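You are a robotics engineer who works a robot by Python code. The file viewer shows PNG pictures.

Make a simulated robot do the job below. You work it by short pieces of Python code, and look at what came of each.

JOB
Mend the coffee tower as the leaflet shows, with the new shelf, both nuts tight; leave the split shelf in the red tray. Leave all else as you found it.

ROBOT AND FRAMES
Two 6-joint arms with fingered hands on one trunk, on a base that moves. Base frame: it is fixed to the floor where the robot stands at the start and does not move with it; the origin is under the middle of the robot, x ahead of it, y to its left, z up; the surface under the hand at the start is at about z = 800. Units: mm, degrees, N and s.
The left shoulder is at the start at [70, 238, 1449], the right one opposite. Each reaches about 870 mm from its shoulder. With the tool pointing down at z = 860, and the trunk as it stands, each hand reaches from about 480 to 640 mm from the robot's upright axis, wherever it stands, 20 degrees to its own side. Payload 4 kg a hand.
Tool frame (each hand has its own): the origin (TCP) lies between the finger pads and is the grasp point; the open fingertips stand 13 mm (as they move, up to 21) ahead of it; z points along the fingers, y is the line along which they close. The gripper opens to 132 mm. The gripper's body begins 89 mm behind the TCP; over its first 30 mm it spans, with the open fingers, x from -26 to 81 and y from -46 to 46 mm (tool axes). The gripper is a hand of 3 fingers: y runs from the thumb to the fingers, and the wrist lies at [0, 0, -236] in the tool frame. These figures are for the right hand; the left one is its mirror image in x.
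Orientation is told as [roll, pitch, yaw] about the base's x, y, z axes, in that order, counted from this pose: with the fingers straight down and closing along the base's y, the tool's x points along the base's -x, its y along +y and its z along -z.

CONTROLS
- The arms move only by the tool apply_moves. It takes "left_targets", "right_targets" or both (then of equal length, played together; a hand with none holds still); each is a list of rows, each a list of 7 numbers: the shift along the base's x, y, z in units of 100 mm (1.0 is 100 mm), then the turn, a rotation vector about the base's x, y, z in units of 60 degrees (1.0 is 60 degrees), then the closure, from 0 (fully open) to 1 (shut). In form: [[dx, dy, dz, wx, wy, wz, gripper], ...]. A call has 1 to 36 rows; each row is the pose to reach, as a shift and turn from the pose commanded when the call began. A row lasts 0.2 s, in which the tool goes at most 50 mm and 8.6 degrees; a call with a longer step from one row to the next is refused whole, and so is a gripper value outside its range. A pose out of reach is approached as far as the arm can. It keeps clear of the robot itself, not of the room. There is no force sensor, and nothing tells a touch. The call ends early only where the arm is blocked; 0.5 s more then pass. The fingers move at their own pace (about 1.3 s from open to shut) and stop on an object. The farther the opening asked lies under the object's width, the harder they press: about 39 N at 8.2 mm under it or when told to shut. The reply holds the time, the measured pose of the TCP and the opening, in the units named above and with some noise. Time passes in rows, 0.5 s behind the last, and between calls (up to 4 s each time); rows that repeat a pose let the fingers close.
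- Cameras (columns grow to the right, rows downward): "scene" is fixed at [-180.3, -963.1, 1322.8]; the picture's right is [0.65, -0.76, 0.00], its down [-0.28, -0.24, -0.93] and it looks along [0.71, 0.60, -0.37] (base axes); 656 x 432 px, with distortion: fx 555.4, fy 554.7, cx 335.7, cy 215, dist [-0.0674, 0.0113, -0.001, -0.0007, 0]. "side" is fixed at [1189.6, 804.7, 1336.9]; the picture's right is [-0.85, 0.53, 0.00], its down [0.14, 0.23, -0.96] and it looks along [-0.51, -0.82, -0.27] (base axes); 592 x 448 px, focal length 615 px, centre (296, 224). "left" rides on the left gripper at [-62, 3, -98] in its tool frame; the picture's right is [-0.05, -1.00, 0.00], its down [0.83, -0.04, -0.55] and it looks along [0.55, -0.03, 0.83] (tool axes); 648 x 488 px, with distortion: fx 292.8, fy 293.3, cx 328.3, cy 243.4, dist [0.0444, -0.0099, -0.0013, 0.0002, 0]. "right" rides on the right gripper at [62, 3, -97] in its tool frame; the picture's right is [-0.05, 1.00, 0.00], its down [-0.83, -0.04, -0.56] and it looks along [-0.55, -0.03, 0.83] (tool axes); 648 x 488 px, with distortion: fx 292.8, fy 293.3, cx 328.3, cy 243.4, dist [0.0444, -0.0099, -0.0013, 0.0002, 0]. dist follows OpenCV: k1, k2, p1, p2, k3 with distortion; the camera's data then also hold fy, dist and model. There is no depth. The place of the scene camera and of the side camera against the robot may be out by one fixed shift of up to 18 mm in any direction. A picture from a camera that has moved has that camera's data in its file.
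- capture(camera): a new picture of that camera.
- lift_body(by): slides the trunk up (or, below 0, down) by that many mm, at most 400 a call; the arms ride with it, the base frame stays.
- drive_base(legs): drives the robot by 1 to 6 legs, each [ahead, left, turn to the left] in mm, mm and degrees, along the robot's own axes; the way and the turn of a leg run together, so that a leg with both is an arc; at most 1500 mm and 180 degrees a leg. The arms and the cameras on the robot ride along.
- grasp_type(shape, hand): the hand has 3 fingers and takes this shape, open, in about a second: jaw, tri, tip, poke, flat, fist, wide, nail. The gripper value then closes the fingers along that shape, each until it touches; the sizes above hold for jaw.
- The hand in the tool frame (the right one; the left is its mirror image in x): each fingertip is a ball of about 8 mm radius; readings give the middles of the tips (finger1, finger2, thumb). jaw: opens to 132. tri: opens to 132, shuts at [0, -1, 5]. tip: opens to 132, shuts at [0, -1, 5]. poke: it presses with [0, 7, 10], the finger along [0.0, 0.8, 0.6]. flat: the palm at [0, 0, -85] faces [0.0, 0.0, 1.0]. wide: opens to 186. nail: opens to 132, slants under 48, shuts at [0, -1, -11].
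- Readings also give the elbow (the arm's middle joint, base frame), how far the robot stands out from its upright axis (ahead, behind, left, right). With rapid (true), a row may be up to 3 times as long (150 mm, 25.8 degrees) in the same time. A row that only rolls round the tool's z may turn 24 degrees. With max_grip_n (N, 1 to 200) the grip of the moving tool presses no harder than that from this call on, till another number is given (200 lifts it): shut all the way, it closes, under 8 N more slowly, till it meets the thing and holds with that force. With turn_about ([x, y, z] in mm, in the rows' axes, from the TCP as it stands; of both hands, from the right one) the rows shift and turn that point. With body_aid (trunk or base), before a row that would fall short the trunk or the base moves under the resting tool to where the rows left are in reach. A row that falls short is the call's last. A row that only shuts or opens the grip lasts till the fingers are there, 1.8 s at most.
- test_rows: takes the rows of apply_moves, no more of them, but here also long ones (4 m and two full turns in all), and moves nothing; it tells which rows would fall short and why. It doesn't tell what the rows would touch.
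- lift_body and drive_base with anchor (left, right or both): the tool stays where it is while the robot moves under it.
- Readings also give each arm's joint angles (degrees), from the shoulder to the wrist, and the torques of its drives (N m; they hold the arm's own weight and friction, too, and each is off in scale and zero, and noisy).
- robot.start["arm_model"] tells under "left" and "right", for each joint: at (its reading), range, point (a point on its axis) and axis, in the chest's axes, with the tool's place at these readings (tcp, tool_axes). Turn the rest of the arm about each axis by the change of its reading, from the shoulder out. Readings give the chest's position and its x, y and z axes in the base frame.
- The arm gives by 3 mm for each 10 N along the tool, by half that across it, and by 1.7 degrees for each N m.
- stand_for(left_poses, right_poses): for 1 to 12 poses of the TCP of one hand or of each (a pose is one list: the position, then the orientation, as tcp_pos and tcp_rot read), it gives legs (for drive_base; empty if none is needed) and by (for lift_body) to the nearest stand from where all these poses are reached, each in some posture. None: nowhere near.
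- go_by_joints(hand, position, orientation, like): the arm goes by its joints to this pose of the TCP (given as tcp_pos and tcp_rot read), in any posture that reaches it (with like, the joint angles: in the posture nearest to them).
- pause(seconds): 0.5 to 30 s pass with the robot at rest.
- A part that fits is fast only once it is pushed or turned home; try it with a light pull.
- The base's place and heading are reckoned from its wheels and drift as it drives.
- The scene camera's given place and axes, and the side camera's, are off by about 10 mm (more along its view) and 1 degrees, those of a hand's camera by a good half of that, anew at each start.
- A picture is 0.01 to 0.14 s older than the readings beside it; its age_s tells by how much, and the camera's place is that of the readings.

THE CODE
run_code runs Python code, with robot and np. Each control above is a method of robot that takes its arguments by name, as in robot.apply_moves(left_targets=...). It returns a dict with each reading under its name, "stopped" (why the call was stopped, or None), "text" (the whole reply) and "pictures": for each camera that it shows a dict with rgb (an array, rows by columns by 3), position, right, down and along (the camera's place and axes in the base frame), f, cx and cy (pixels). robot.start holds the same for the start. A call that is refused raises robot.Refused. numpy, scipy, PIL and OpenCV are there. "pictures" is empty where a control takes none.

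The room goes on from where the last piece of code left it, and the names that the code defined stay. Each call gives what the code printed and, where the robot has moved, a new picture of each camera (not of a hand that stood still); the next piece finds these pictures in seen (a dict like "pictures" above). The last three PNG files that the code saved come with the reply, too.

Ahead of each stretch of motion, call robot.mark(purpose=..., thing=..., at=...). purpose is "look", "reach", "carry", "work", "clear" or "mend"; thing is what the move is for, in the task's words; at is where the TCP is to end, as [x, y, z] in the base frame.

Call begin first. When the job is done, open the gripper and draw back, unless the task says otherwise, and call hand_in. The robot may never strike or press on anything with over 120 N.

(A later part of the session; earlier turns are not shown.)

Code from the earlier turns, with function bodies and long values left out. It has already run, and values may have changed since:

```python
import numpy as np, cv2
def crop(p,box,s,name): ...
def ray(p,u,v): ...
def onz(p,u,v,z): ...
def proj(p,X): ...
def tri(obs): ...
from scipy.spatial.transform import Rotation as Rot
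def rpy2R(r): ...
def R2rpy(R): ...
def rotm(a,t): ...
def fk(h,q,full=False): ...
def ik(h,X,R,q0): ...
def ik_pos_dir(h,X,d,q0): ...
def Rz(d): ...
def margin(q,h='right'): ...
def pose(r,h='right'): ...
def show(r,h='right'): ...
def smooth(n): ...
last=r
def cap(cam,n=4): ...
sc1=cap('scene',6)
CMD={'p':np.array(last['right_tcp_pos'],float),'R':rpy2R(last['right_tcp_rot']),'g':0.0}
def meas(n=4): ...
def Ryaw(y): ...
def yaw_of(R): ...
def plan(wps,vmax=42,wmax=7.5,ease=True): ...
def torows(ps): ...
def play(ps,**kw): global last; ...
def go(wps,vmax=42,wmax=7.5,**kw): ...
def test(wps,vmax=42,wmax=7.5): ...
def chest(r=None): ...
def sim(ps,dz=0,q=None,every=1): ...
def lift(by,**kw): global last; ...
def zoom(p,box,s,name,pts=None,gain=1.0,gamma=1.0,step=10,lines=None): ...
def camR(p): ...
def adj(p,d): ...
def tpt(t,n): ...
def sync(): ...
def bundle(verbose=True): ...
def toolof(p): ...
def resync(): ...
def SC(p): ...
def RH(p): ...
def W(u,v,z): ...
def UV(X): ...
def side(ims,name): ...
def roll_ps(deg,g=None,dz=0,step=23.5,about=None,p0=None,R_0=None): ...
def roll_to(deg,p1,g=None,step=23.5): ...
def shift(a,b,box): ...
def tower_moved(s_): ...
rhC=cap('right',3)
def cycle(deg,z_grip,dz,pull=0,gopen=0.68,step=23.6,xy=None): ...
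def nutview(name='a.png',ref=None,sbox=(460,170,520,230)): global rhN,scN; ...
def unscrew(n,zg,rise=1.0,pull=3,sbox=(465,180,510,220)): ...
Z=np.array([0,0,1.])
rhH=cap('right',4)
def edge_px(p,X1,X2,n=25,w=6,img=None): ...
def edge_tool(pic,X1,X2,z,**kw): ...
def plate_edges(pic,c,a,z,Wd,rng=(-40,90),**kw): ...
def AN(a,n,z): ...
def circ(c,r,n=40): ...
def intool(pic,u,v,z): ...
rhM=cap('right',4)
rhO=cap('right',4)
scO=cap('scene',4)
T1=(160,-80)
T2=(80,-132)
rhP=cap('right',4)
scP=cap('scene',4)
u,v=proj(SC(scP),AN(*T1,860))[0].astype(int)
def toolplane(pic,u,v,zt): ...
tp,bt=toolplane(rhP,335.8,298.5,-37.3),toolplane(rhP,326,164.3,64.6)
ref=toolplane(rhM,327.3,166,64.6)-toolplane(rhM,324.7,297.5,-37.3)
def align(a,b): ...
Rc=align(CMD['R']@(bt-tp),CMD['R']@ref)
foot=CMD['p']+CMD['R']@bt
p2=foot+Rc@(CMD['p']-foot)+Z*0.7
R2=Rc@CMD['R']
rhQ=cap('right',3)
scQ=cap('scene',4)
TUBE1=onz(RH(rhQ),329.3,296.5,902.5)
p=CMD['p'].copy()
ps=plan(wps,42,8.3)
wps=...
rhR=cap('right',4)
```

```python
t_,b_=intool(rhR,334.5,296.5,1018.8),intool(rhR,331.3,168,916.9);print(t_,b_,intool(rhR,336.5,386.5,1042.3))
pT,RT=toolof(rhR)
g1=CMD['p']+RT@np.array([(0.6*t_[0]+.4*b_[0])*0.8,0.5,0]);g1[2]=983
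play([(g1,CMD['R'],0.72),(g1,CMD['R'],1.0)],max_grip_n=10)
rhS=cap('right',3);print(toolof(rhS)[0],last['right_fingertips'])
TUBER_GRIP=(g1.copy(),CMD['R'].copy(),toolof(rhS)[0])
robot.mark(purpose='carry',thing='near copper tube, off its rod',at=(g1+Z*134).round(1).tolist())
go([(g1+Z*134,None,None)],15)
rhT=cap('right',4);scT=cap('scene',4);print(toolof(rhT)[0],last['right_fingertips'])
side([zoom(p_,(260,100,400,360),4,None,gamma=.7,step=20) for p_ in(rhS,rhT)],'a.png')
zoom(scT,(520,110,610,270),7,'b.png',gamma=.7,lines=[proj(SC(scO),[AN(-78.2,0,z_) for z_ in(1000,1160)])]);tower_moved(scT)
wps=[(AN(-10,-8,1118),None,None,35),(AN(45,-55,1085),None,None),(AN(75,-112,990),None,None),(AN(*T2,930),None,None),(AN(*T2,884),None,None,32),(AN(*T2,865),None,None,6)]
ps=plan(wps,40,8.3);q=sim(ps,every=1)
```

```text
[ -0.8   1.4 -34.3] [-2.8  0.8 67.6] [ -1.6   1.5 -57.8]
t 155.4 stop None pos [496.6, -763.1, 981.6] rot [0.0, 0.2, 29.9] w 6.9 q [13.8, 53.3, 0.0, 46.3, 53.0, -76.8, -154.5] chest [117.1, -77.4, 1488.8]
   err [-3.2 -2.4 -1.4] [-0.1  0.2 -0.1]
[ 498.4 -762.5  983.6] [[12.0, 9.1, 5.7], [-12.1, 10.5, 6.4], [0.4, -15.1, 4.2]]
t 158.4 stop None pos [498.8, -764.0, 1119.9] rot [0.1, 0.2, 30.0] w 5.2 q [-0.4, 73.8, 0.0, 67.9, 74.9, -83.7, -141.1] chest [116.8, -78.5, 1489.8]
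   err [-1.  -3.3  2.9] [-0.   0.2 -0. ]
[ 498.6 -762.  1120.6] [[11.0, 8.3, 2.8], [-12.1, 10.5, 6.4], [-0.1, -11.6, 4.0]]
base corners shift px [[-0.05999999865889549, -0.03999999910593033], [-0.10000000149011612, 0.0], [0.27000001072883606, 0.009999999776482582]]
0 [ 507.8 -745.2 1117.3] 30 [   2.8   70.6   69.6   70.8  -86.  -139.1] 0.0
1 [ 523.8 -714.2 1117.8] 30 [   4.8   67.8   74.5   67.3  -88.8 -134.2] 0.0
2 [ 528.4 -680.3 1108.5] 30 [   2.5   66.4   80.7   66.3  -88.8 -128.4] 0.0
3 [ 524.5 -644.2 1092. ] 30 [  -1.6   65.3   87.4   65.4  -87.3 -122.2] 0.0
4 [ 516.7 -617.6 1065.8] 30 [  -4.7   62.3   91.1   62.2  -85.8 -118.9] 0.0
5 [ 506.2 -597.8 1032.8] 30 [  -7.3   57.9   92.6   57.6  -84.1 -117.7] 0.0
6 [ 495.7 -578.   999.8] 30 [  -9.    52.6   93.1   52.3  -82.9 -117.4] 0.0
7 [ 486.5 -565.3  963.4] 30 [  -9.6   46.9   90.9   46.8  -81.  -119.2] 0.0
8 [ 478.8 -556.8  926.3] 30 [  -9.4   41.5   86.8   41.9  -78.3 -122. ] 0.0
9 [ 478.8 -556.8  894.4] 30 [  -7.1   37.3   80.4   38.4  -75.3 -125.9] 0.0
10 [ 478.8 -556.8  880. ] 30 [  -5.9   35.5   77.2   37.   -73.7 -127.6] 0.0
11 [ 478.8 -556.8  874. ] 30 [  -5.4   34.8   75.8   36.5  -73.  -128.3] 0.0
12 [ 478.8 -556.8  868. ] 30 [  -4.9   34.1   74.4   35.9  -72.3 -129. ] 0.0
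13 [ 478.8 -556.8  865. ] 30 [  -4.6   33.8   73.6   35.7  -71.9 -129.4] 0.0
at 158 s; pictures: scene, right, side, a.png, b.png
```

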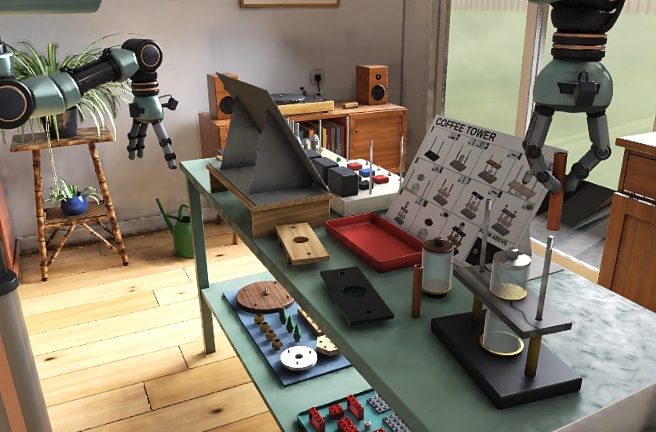

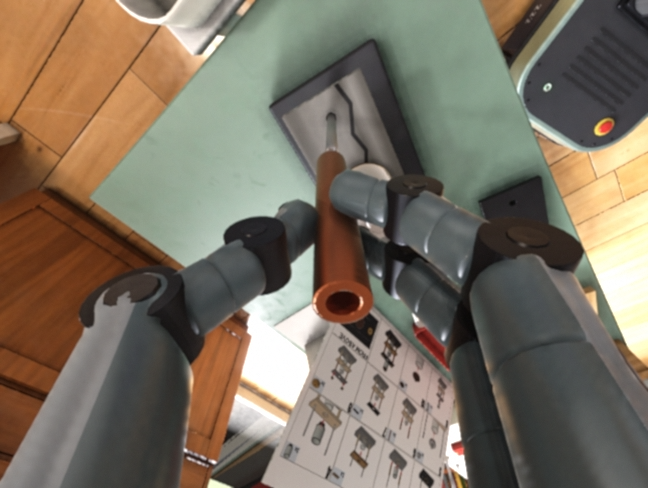

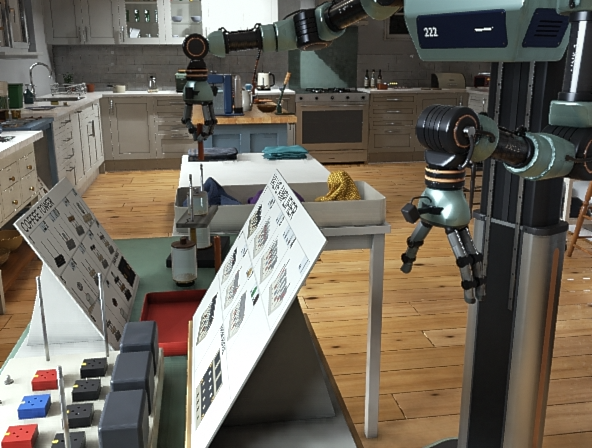

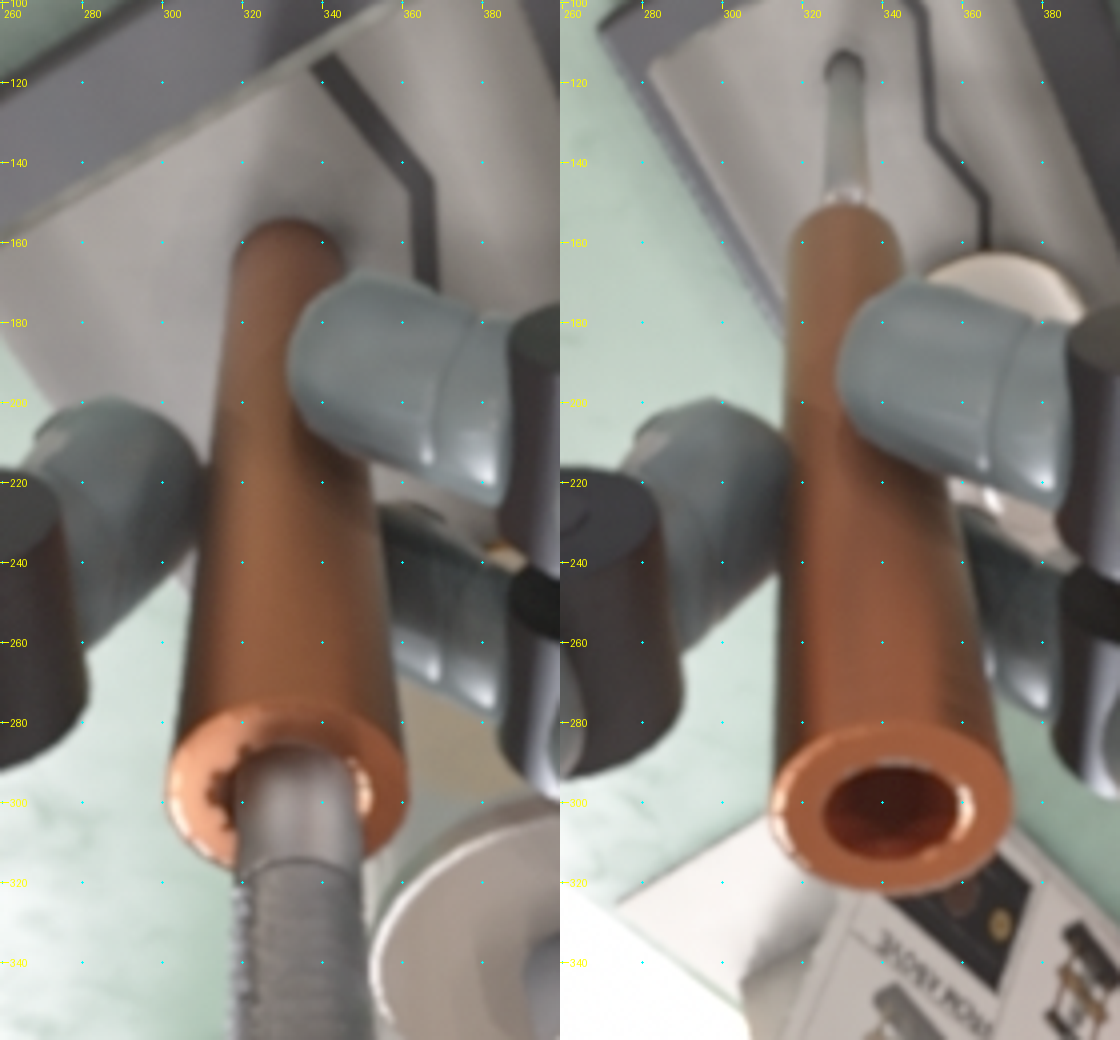

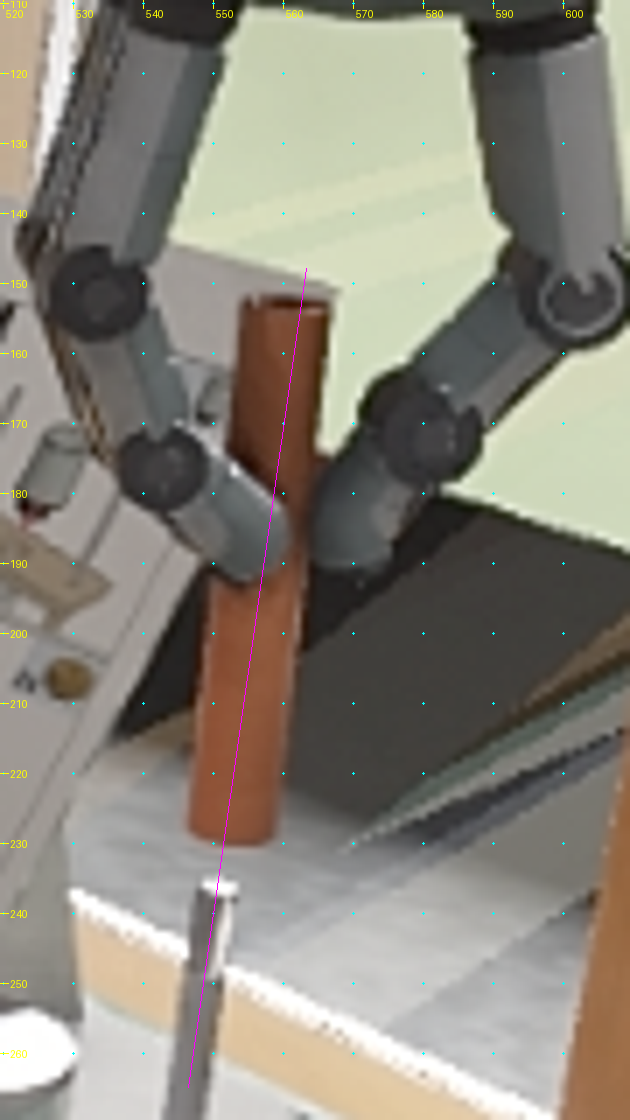

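```python
def tube_axis(pic,t_,b_,zt=-35.8,zb=66.1): return toolplane(pic,*t_,zt),toolplane(pic,*b_,zb)
t0,b0=tube_axis(rhS,(331.3,297),(331.3,167.7));t1,b1=tube_axis(rhT,(342.2,301),(331,164.3));print(t0,b0,t1,b1)
Rv=Ryaw(30);Rc=align(Rv@(b1-t1),Rv@(b0-t0));print(np.degrees(Rot.from_matrix(Rc).as_rotvec()));R2=Rc@Rv
robot.mark(purpose='carry',thing='near copper tube, to stand on the table',at=AN(*T2,866).round(1).tolist())
wps=[(AN(-10,-8,1118),None,None,35),(AN(45,-55,1085),None,None),(AN(75,-112,990),R2,None),(AN(*T2,930),None,None),(AN(*T2,884),None,None,32),(AN(*T2,865),None,None,6)]
go(wps,40,8.3)
rhU=cap('right',4);scU=cap('scene',4);print(toolof(rhU)[0],last['right_fingertips'],last['right_joint torques'])
side([zoom(p_,(260,100,400,360),4,None,gamma=.7,step=20) for p_ in(rhT,rhU)],'a.png')
u,v=proj(SC(scU),AN(*T2,860))[0].astype(int)
zoom(scU,(u-45,v-60,u+45,v+60),8,'b.png',gamma=.7,lines=[proj(SC(scP),[AN(*T2,z_) for z_ in(800.6,903)])])
```

```text
[  0.5   0.6 -35.8] [-2.1  0.8 66.1] [ -1.    3.3 -35.8] [-0.2  0.7 66.1]
[ 2.3 -0.9  0. ]
t 162.0 stop None pos [477.7, -557.0, 866.0] rot [1.5, -1.7, 29.9] w 4.8 q [-5.6, 35.3, 0.0, 73.7, 39.9, -70.8, -130.5] chest [116.9, -77.4, 1489.4]
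   err [-1.1 -0.2  1. ] [-0.2  0.1 -0.1]
[ 478.6 -557.6  866.1] [[11.7, 9.0, 4.3], [-11.6, 9.6, 5.1], [-0.1, -11.6, 4.0]] [3.28, 10.12, -1.54, 3.17, -0.1, 0.04, 0.01]
at 162 s; pictures: scene, right, side, a.png, b.png
```

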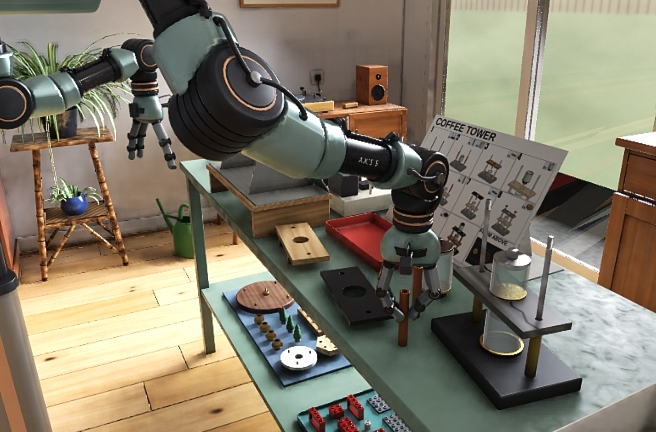

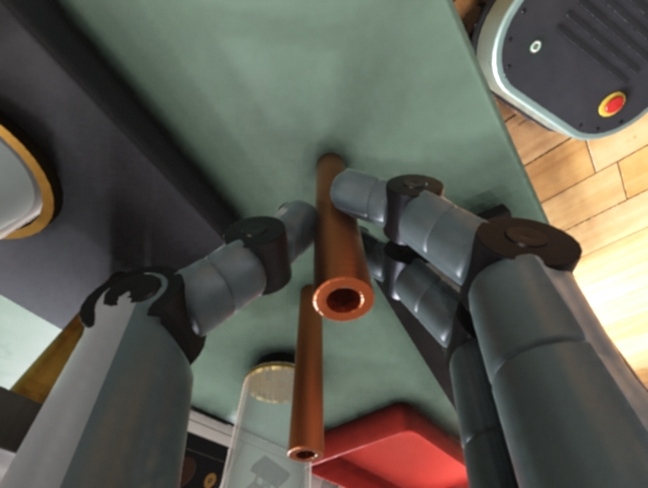

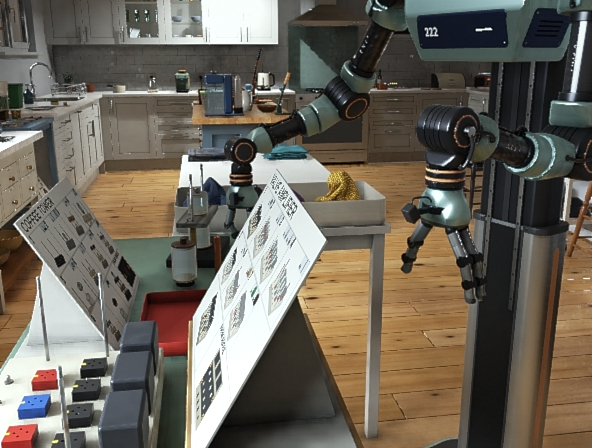

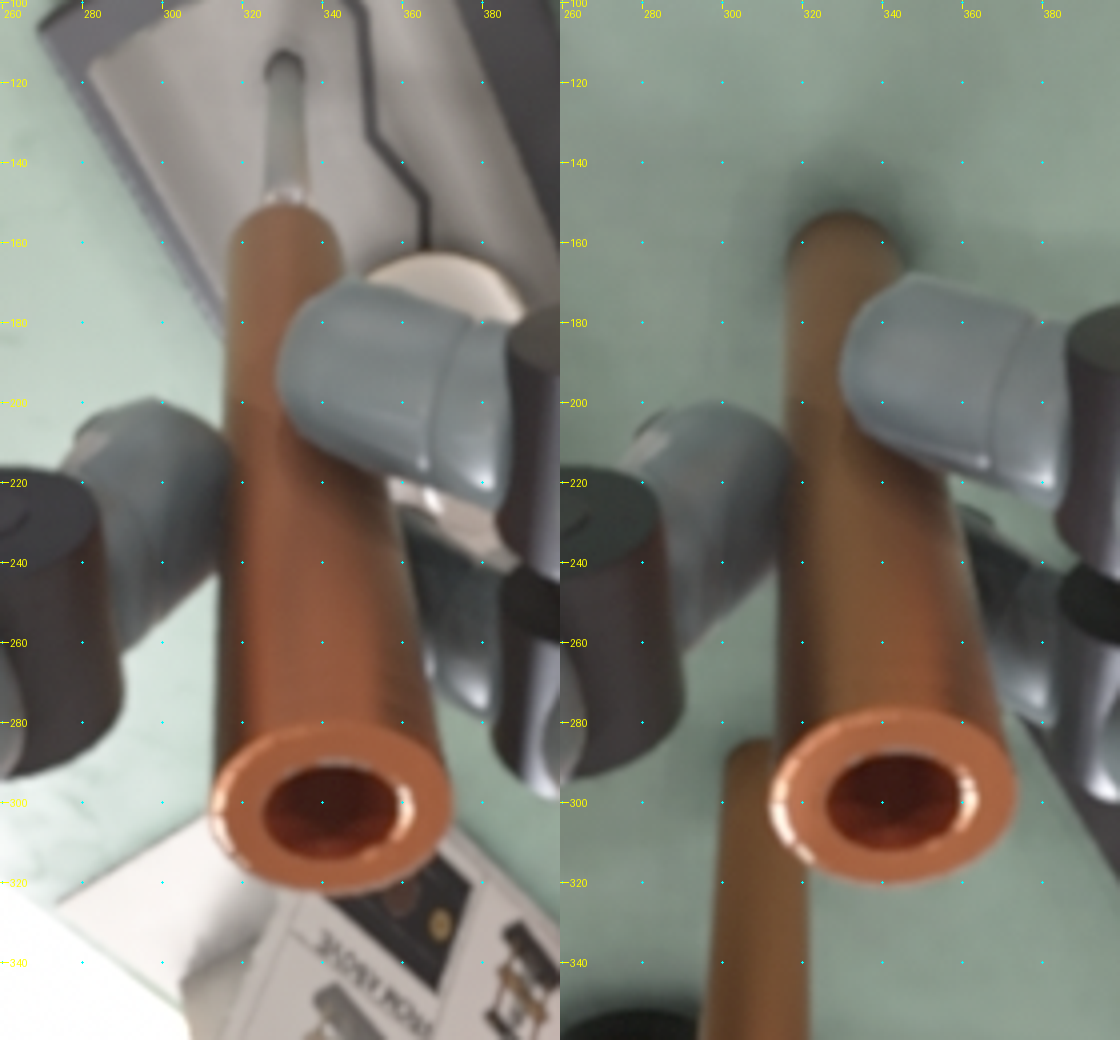

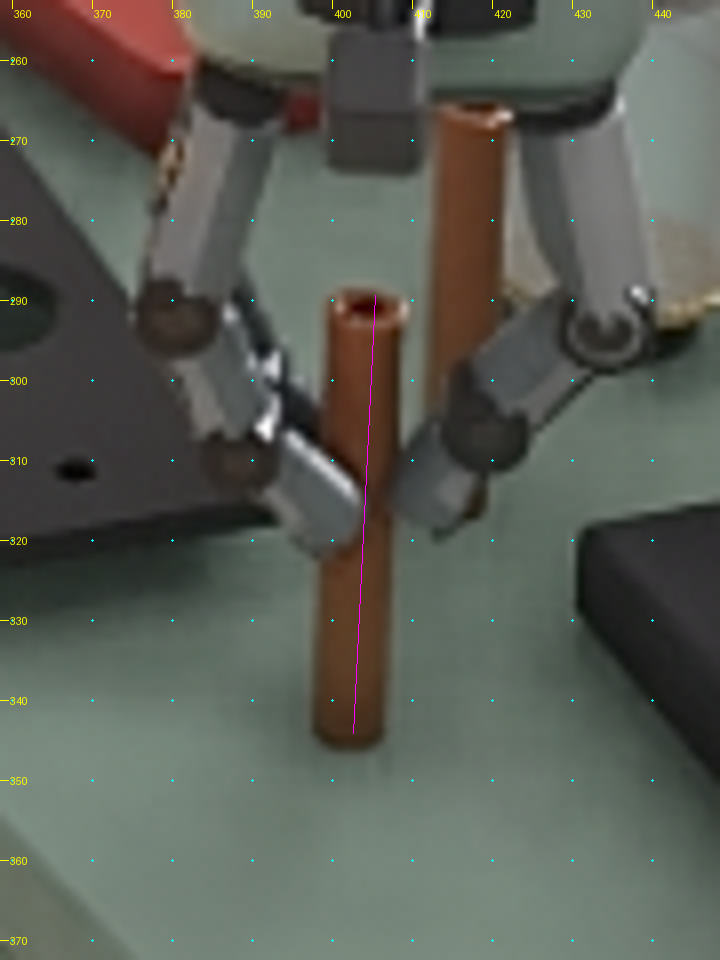

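```python
p=CMD['p'].copy();R2=CMD['R']
robot.mark(purpose='clear',thing='near copper tube',at=(p+Z*62).round(1).tolist())
play([(p,R2,0.92),(p,R2,0.85),(p,R2,0.78),(p,R2,0.66)])
rhV=cap('right',3);scV=cap('scene',3)
zoom(rhV,(240,100,420,360),3,'a.png',gamma=.7,step=20)
CUPP=(5,-127)
wps=[(p+Z*62,Ryaw(29),0.62,30),(AN(55,-90,1000),Ryaw(27),0.5),(AN(22,-40,1030),Ryaw(25),0.4),(AN(0,0,1018),None,0.38,25),(AN(0,0,975),None,0.38,25),(AN(0,0,966),None,0.42,10)]
ps=plan(wps,42,8.3);q=sim(ps)
sv=dict(CMD);CMD['p'],CMD['R']=AN(0,0,966),Ryaw(25)
sim(plan([(AN(0,0,995),None,None,10),(AN(12,-60,995),None,None),(AN(8,-105,950),None,None),(AN(*CUPP,900),None,None),(AN(*CUPP,862),None,None)],35),q=q);CMD.update(sv)
```

```text
t 164.2 stop None pos [478.1, -556.9, 865.8] rot [1.5, -1.7, 29.9] w 45.3 q [-5.5, 35.3, 0.0, 73.5, 39.8, -70.8, -130.6] chest [116.9, -77.3, 1489.4]
   err [-0.7 -0.1  0.8] [-0.2  0.1 -0.1]
0 [ 478.8 -556.8  879. ] 30 [  -6.1   36.4   76.2   40.1  -72.5 -128.8] 0.0
1 [ 478.8 -556.8  907. ] 29 [  -8.2   39.4   82.7   41.1  -76.  -124.2] 0.0
2 [ 481.5 -562.4  936.3] 29 [  -9.3   43.3   87.3   43.7  -78.8 -120.5] 0.0
3 [ 490.7 -582.1  968.8] 28 [  -8.6   48.8   88.4   49.   -80.4 -118.9] 0.0
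4 [ 500.1 -602.4 1000.7] 27 [  -7.3   54.    88.4   54.2  -81.8 -118.1] 0.0
5 [ 513.4 -634.8 1018.3] 26 [  -2.8   55.8   82.6   56.3  -83.2 -121.8] 0.0
6 [ 525.6 -663.2 1028. ] 25 [   2.9   55.3   75.7   55.6  -84.8 -126.6] 0.0
7 [ 535.9 -683.3 1022.1] 25 [   8.7   52.7   67.9   52.2  -85.2 -132.3] 0.0
8 [ 542.9 -697.2 1010.8] 25 [  13.6   50.2   60.6   48.7  -84.3 -137.1] 0.0
9 [ 542.9 -697.2  987.5] 25 [  15.2   47.7   56.1   46.2  -81.7 -139.5] 0.0
10 [ 542.9 -697.2  970.7] 25 [  16.6   45.9   52.4   44.4  -79.6 -141.3] 0.0
11 [ 542.9 -697.2  966. ] 25 [  17.1   45.4   51.2   43.9  -79.  -141.9] 0.0
0 [ 542.9 -697.2  970.6] 25 [  16.6   45.9   52.3   44.4  -79.6 -141.4] 0.0
1 [ 542.9 -697.2  979.7] 25 [  15.8   46.8   54.4   45.4  -80.8 -140.3] 0.0
2 [ 542.9 -697.2  988.8] 25 [  15.1   47.8   56.4   46.3  -81.9 -139.3] 0.0
3 [ 535.8 -689.9  995. ] 25 [  11.2   49.5   61.6   48.9  -82.5 -136.3] 0.0
4 [ 513.4 -667.1  995. ] 25 [   1.4   53.1   72.4   54.1  -80.9 -129. ] 0.0
5 [ 492.1 -649.1  985.9] 25 [  -6.2   55.3   79.    56.8  -77.7 -124.1] 0.0
6 [ 472.4 -638.   963.4] 25 [ -10.9   54.6   81.    56.5  -74.  -122.6] 0.0
7 [ 455.9 -629.1  938.2] 25 [ -13.5   52.4   80.9   54.6  -71.1 -122.5] 0.0
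8 [ 444.4 -623.4  909. ] 25 [ -13.5   48.5   78.    51.4  -68.8 -124.5] 0.0
9 [ 440.8 -621.6  878. ] 25 [ -10.7   43.8   71.9   47.9  -66.7 -128.4] 0.0
10 [ 440.8 -621.6  862. ] 25 [  -8.6   41.5   67.9   46.2  -65.4 -130.8] 0.0
at 164 s; pictures: scene, right, side, a.png
```

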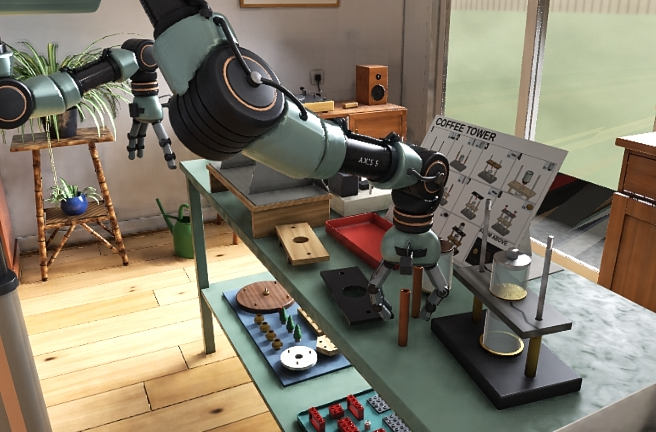

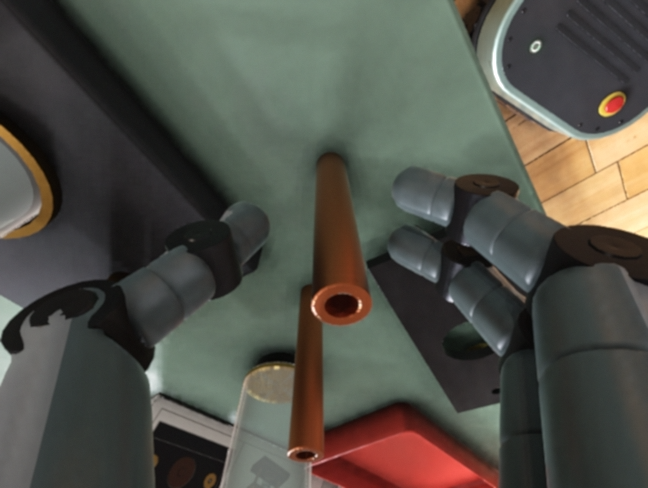

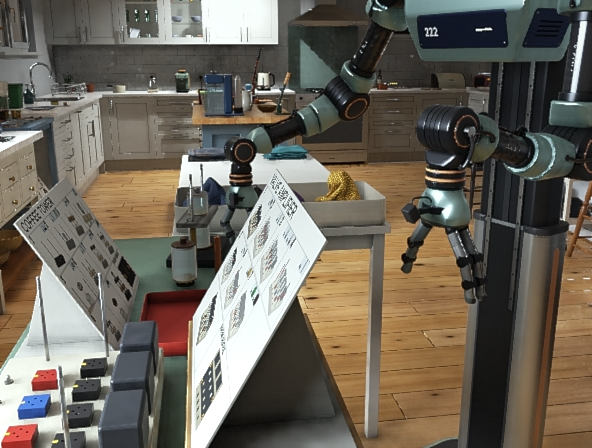

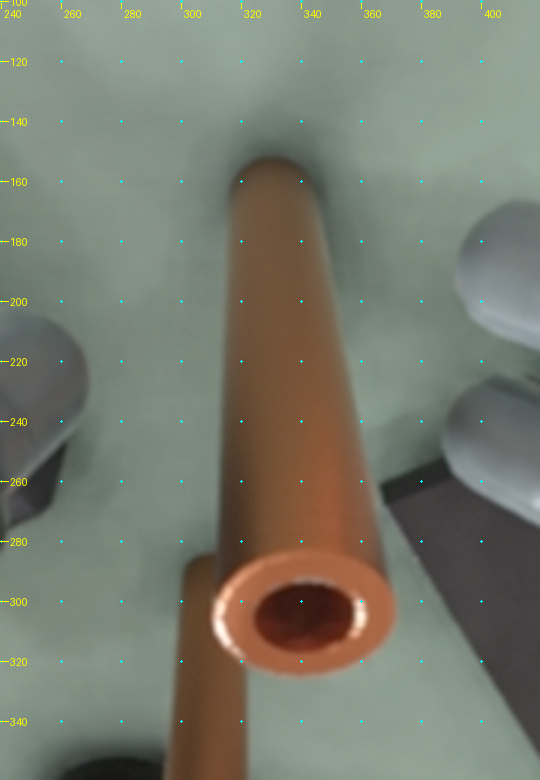

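```python
TUBE2=onz(RH(rhV),341,303.7,902.5);print('tube2',TUBE2,onz(RH(rhV),330.3,165.5,800.6))
print('cup knob',tri([(SC(scU),512.3,250),(RH(rhR),411.5,362.5),(RH(rhH),329.5,172.5)]))
robot.mark(purpose='reach',thing='filter cup',at=AN(0,0,966).round(1).tolist())
go(wps,42,8.3)
rhW=cap('right',4);scW=cap('scene',3);print(toolof(rhW)[0],last['right_fingertips'])
zoom(rhW,(180,90,480,380),3,'a.png',gamma=.8,step=20,lines=[proj(RH(rhW),circ(AN(0,0,z_),r_)) for z_,r_ in((916.9,24),(980,24),(994,7.5))])
zoom(scW,(460,210,570,320),8,'b.png',gamma=.7)
```

```text
tube2 [ 478.1 -555.7  902.5] [ 480.  -554.4  800.6]
cup knob (array([ 543.8, -695.8,  988.1]), [0.928949598046936, 0.47172231266565845, 0.7746142708465985])
t 167.1 stop None pos [544.0, -697.9, 967.7] rot [0.2, 0.3, 24.9] w 76.4 q [15.8, 46.0, 0.0, 53.2, 44.6, -79.6, -140.7] chest [117.4, -77.8, 1489.4]
   err [ 1.1 -0.7  1.7] [ 0.1  0.4 -0.1]
[ 544.  -696.8  968.5] [[12.1, 46.4, 6.2], [-11.8, 45.1, 6.4], [0.3, -46.0, 4.0]]
at 167 s; pictures: scene, right, side, a.png, b.png
```

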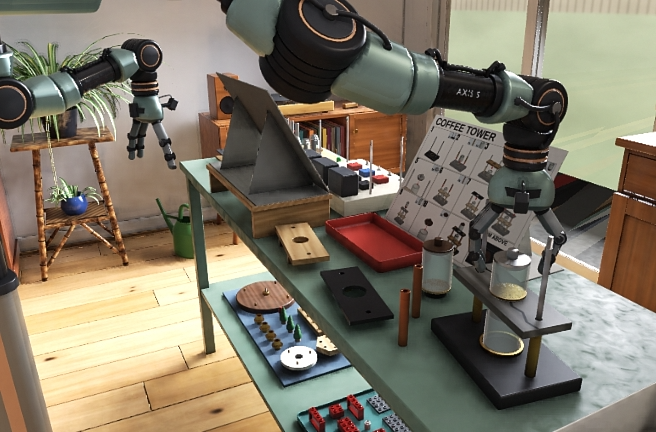

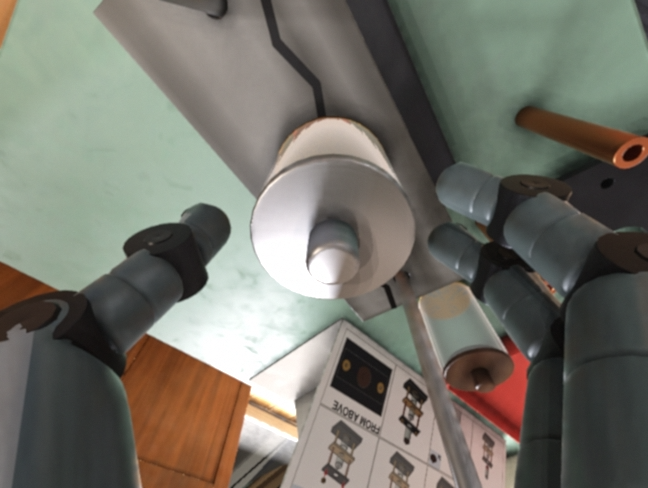

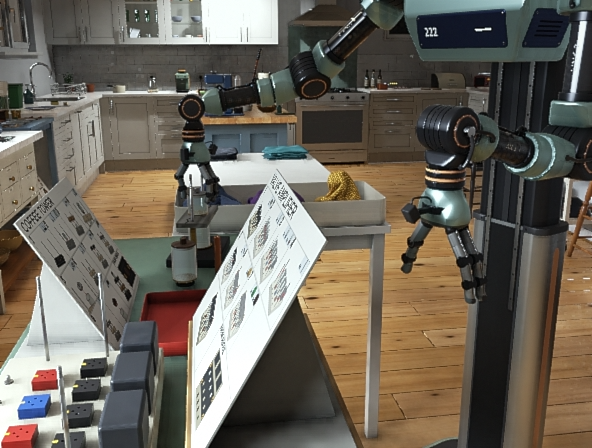

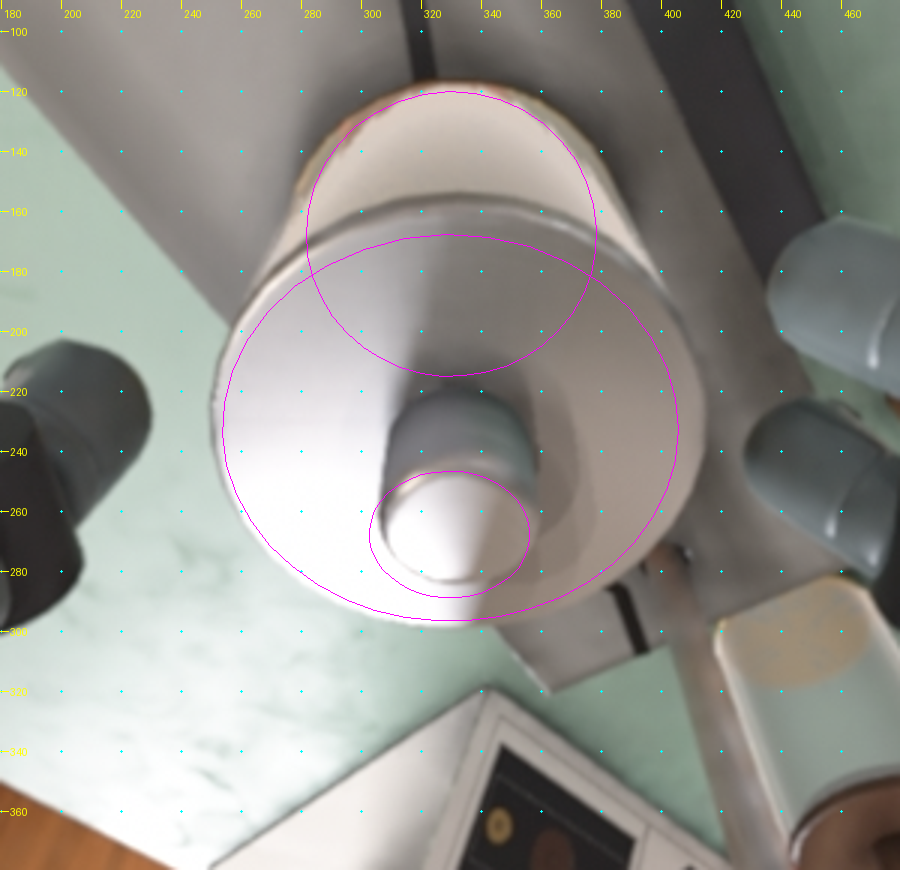

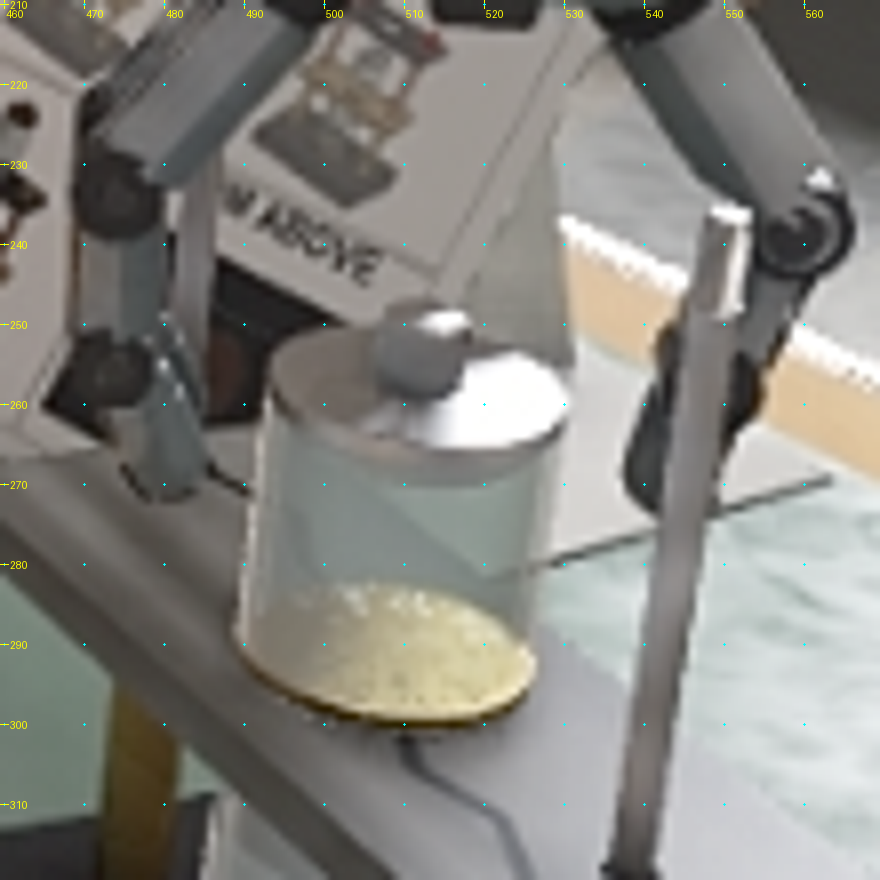

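```python
g1=AN(0,0,959)+CMD['R']@np.array([0,0.7,0])
play([(g1,CMD['R'],0.5),(g1,CMD['R'],1.0)],max_grip_n=15)
rhX=cap('right',4);print(toolof(rhX)[0],last['right_fingertips']);CUP_GRIP=(g1.copy(),CMD['R'].copy(),toolof(rhX)[0],np.array(last['right_tcp_pos']))
robot.mark(purpose='carry',thing='filter cup, out of the split shelf',at=(g1+Z*34).round(1).tolist())
go([(g1+Z*34,None,None)],10)
rhY=cap('right',4);scY=cap('scene',4);print(toolof(rhY)[0],last['right_fingertips'])
side([zoom(p_,(220,100,440,340),3,None,gamma=.8,step=20) for p_ in(rhX,rhY)],'a.png')
zoom(scY,(460,210,570,320),8,'b.png',gamma=.7)
```

```text
t 169.5 stop None pos [542.5, -698.5, 960.5] rot [0.2, 0.2, 24.9] w 45.8 q [16.4, 45.3, 0.0, 51.5, 43.9, -78.7, -141.5] chest [118.0, -78.1, 1489.7]
   err [-0.1 -2.   1.5] [ 0.1  0.3 -0.1]
[ 543.2 -698.5  961.2] [[11.8, 31.3, 5.1], [-12.2, 30.4, 5.0], [-1.0, -30.5, 3.9]]
t 171.1 stop None pos [542.9, -698.0, 993.9] rot [0.2, 0.3, 24.9] w 45.8 q [13.6, 48.8, 0.0, 59.0, 47.4, -82.7, -137.8] chest [118.0, -78.2, 1489.7]
   err [ 0.3 -1.5  0.9] [ 0.1  0.4 -0.1]
[ 544.1 -697.3  993.1] [[11.8, 31.3, 5.1], [-12.2, 30.4, 5.0], [-1.0, -30.5, 3.9]]
at 171 s; pictures: scene, right, side, a.png, b.png
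```

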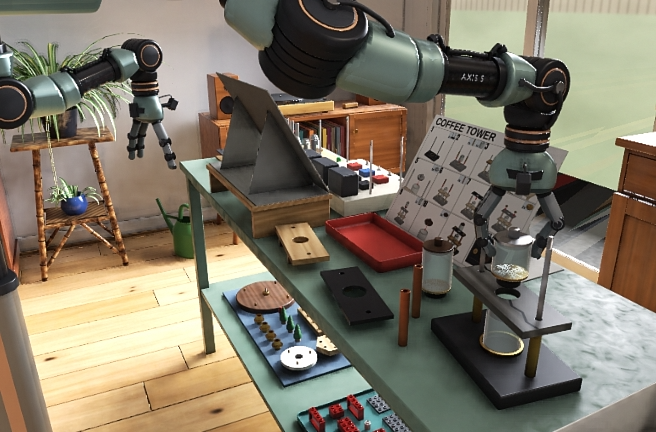

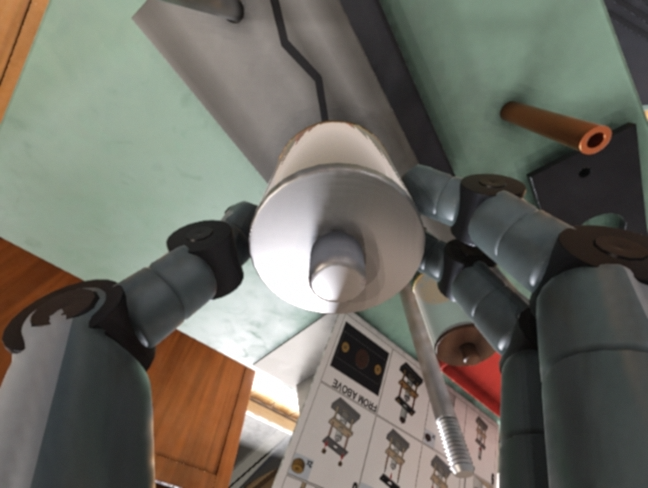

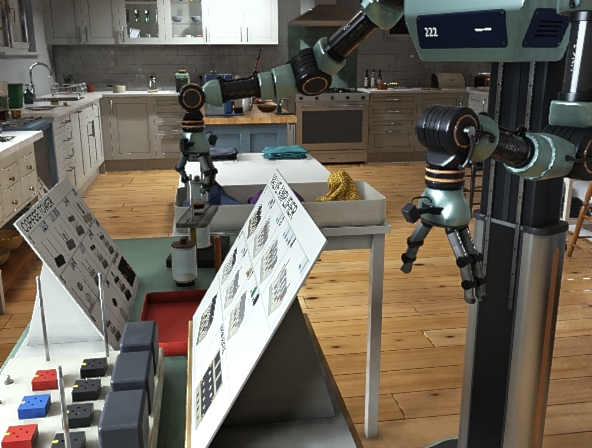

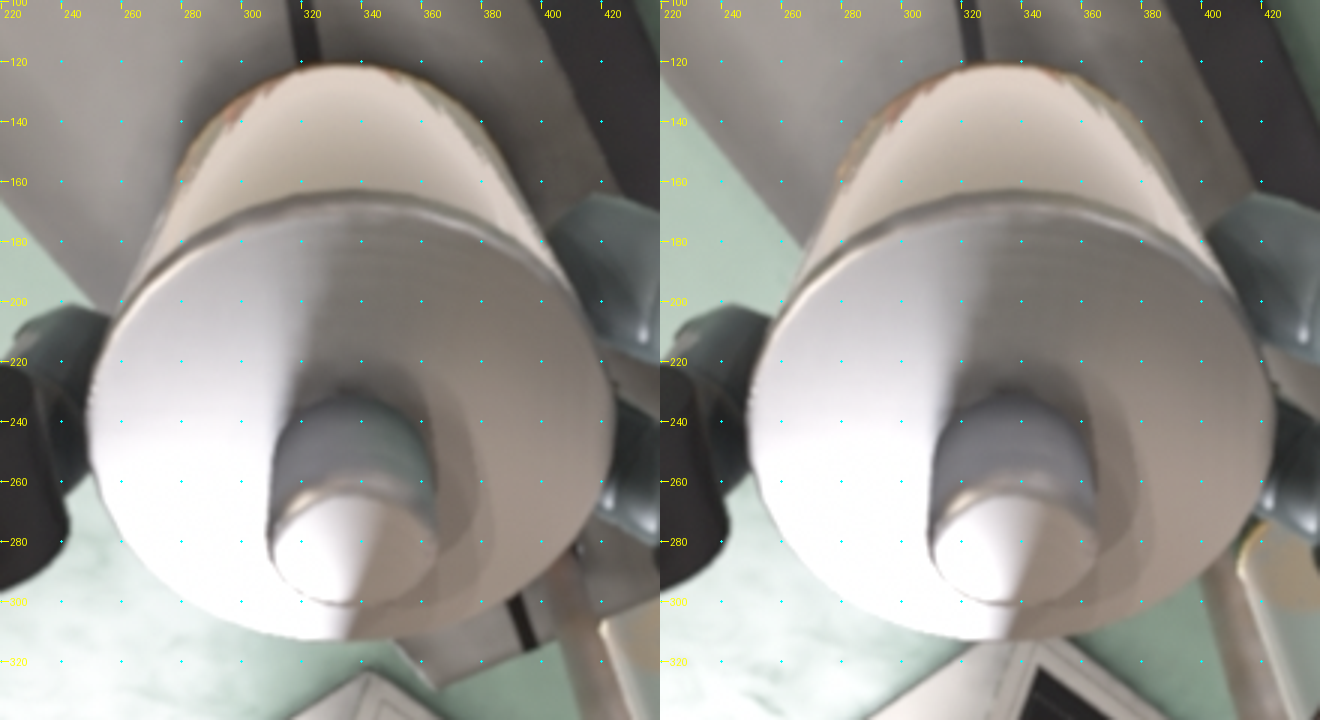

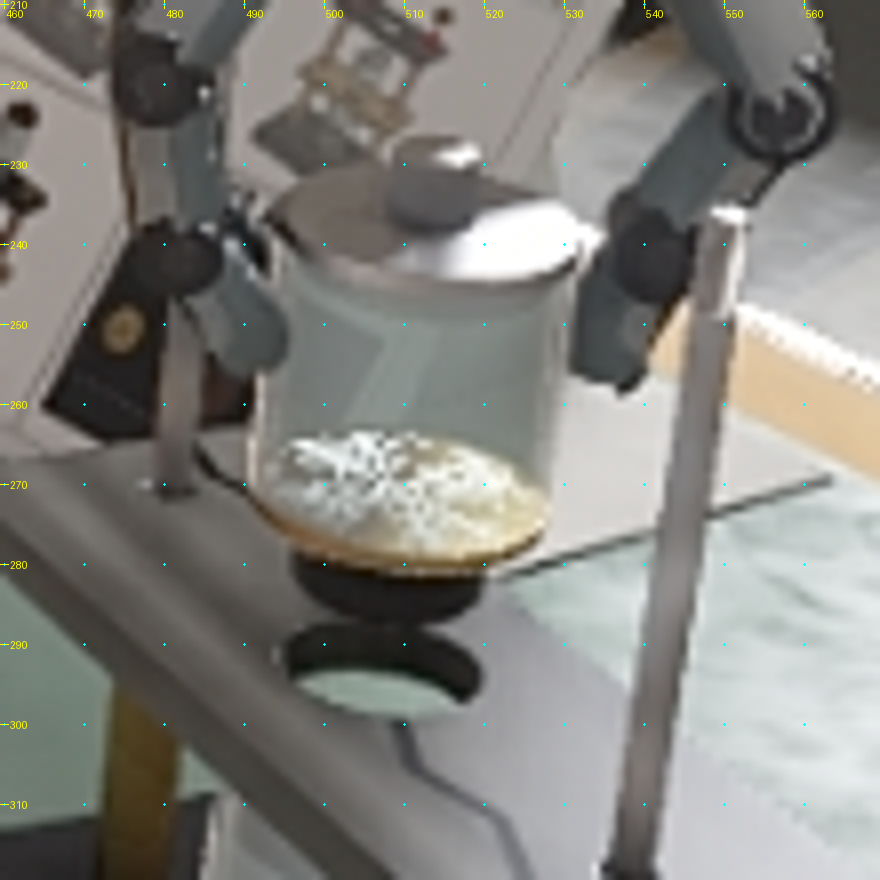

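```python
robot.mark(purpose='carry',thing='filter cup, to stand on the table',at=AN(*CUPP,858).round(1).tolist())
wps=[(AN(10,-62,995),None,None),(AN(8,-108,950),None,None),(AN(*CUPP,905),None,None),(AN(*CUPP,874),None,None,28),(AN(*CUPP,856),None,None,6)]
go(wps,35)
rhZ=cap('right',4);scZ=cap('scene',4);print(toolof(rhZ)[0],last['right_fingertips'],last['right_joint torques'])
side([zoom(p_,(220,100,440,340),3,None,gamma=.8,step=20) for p_ in(rhY,rhZ)],'a.png')
u,v=proj(SC(scZ),AN(*CUPP,840))[0].astype(int)
zoom(scZ,(u-50,v-55,u+50,v+50),8,'b.png',gamma=.7,lines=[proj(SC(scZ),circ(AN(*CUPP,800.6),16.5))])
```

```text
t 173.7 stop None pos [441.1, -621.7, 858.1] rot [0.2, 0.2, 24.9] w 45.7 q [-8.7, 41.3, 0.0, 67.8, 45.8, -65.2, -130.6] chest [118.3, -77.0, 1489.8]
   err [ 0.3 -0.1  2.1] [ 0.1  0.3 -0.1]
[ 440.7 -622.9  859.4] [[11.8, 31.3, 5.1], [-12.2, 30.4, 5.0], [-1.0, -30.5, 3.9]] [2.43, 11.56, -1.31, 2.12, -0.14, 0.16, -0.02]
at 174 s; pictures: scene, right, side, a.png, b.png
```

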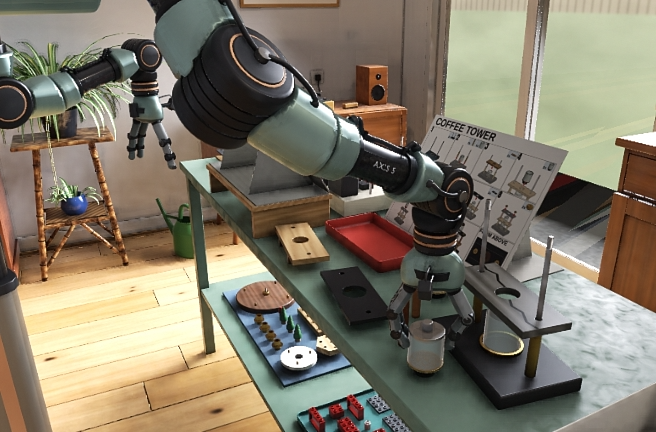

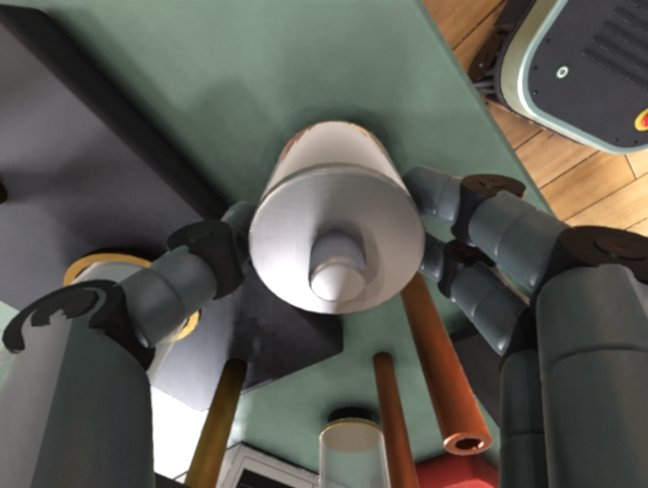

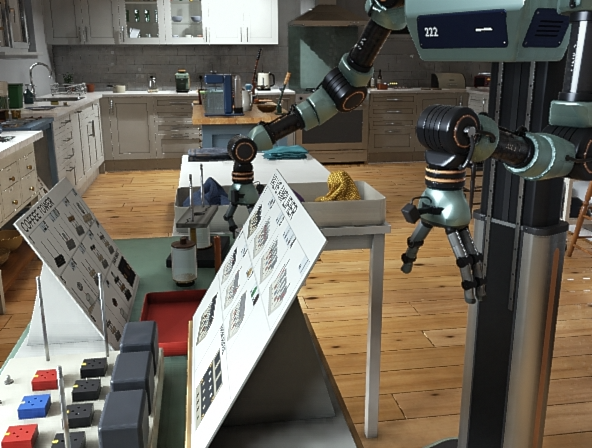

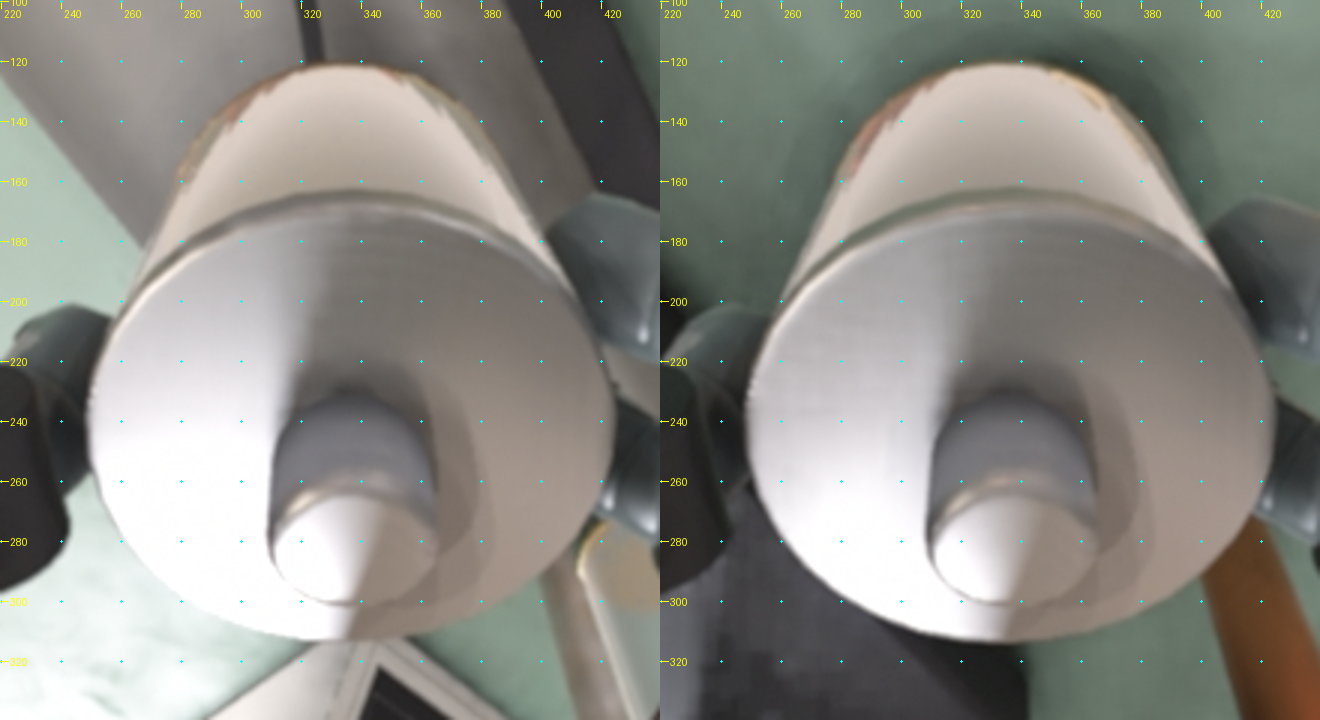

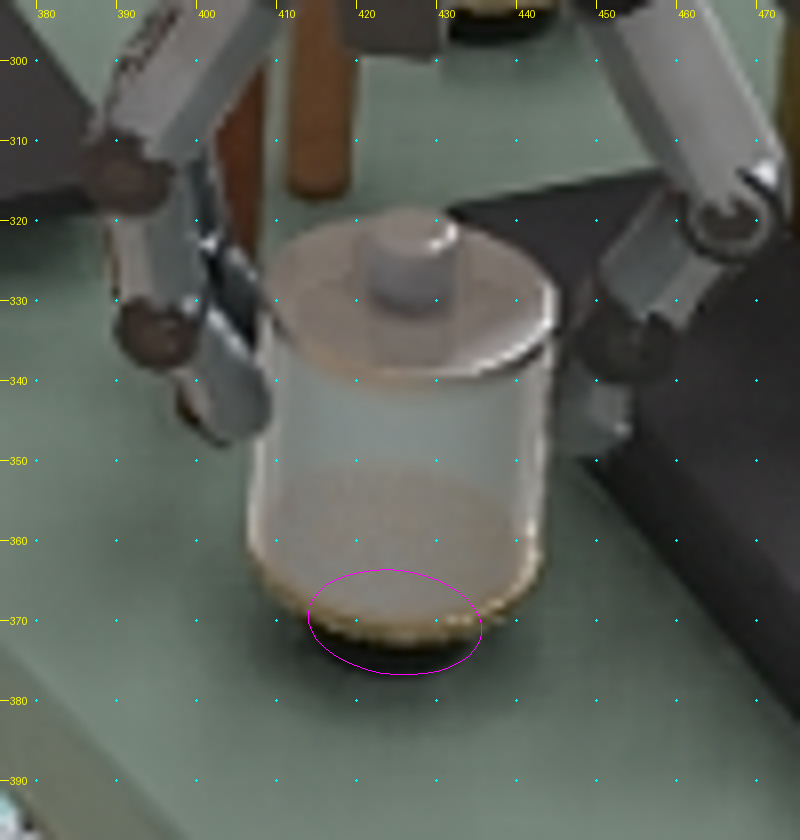

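```python
CUP_PARK=(CMD['p'].copy(),CMD['R'].copy(),toolof(rhZ)[0])
p=CMD['p'].copy()+Z*0.0
robot.mark(purpose='clear',thing='filter cup',at=(p+Z*60).round(1).tolist())
play([(p,CMD['R'],0.45)])
rhZ2=cap('right',3)
zoom(rhC,(265,285,390,415),8,'a.png',gamma=.8)
zoom(sc1,(315,200,445,280),9,'b.png',gamma=.8)
side([zoom(p_,(220,100,440,340),2,None,gamma=.8,step=20) for p_ in(rhZ,rhZ2)],'c.png')
```

```text
t 174.9 stop None pos [440.9, -621.8, 856.0] rot [0.2, 0.2, 24.9] w 71.8 q [-8.6, 41.1, 0.0, 67.6, 45.6, -65.1, -130.7] chest [118.3, -77.2, 1489.8]
   err [ 0.1 -0.2  0. ] [ 0.1  0.3 -0.1]
at 175 s; pictures: scene, right, side, a.png, b.png, c.png
```

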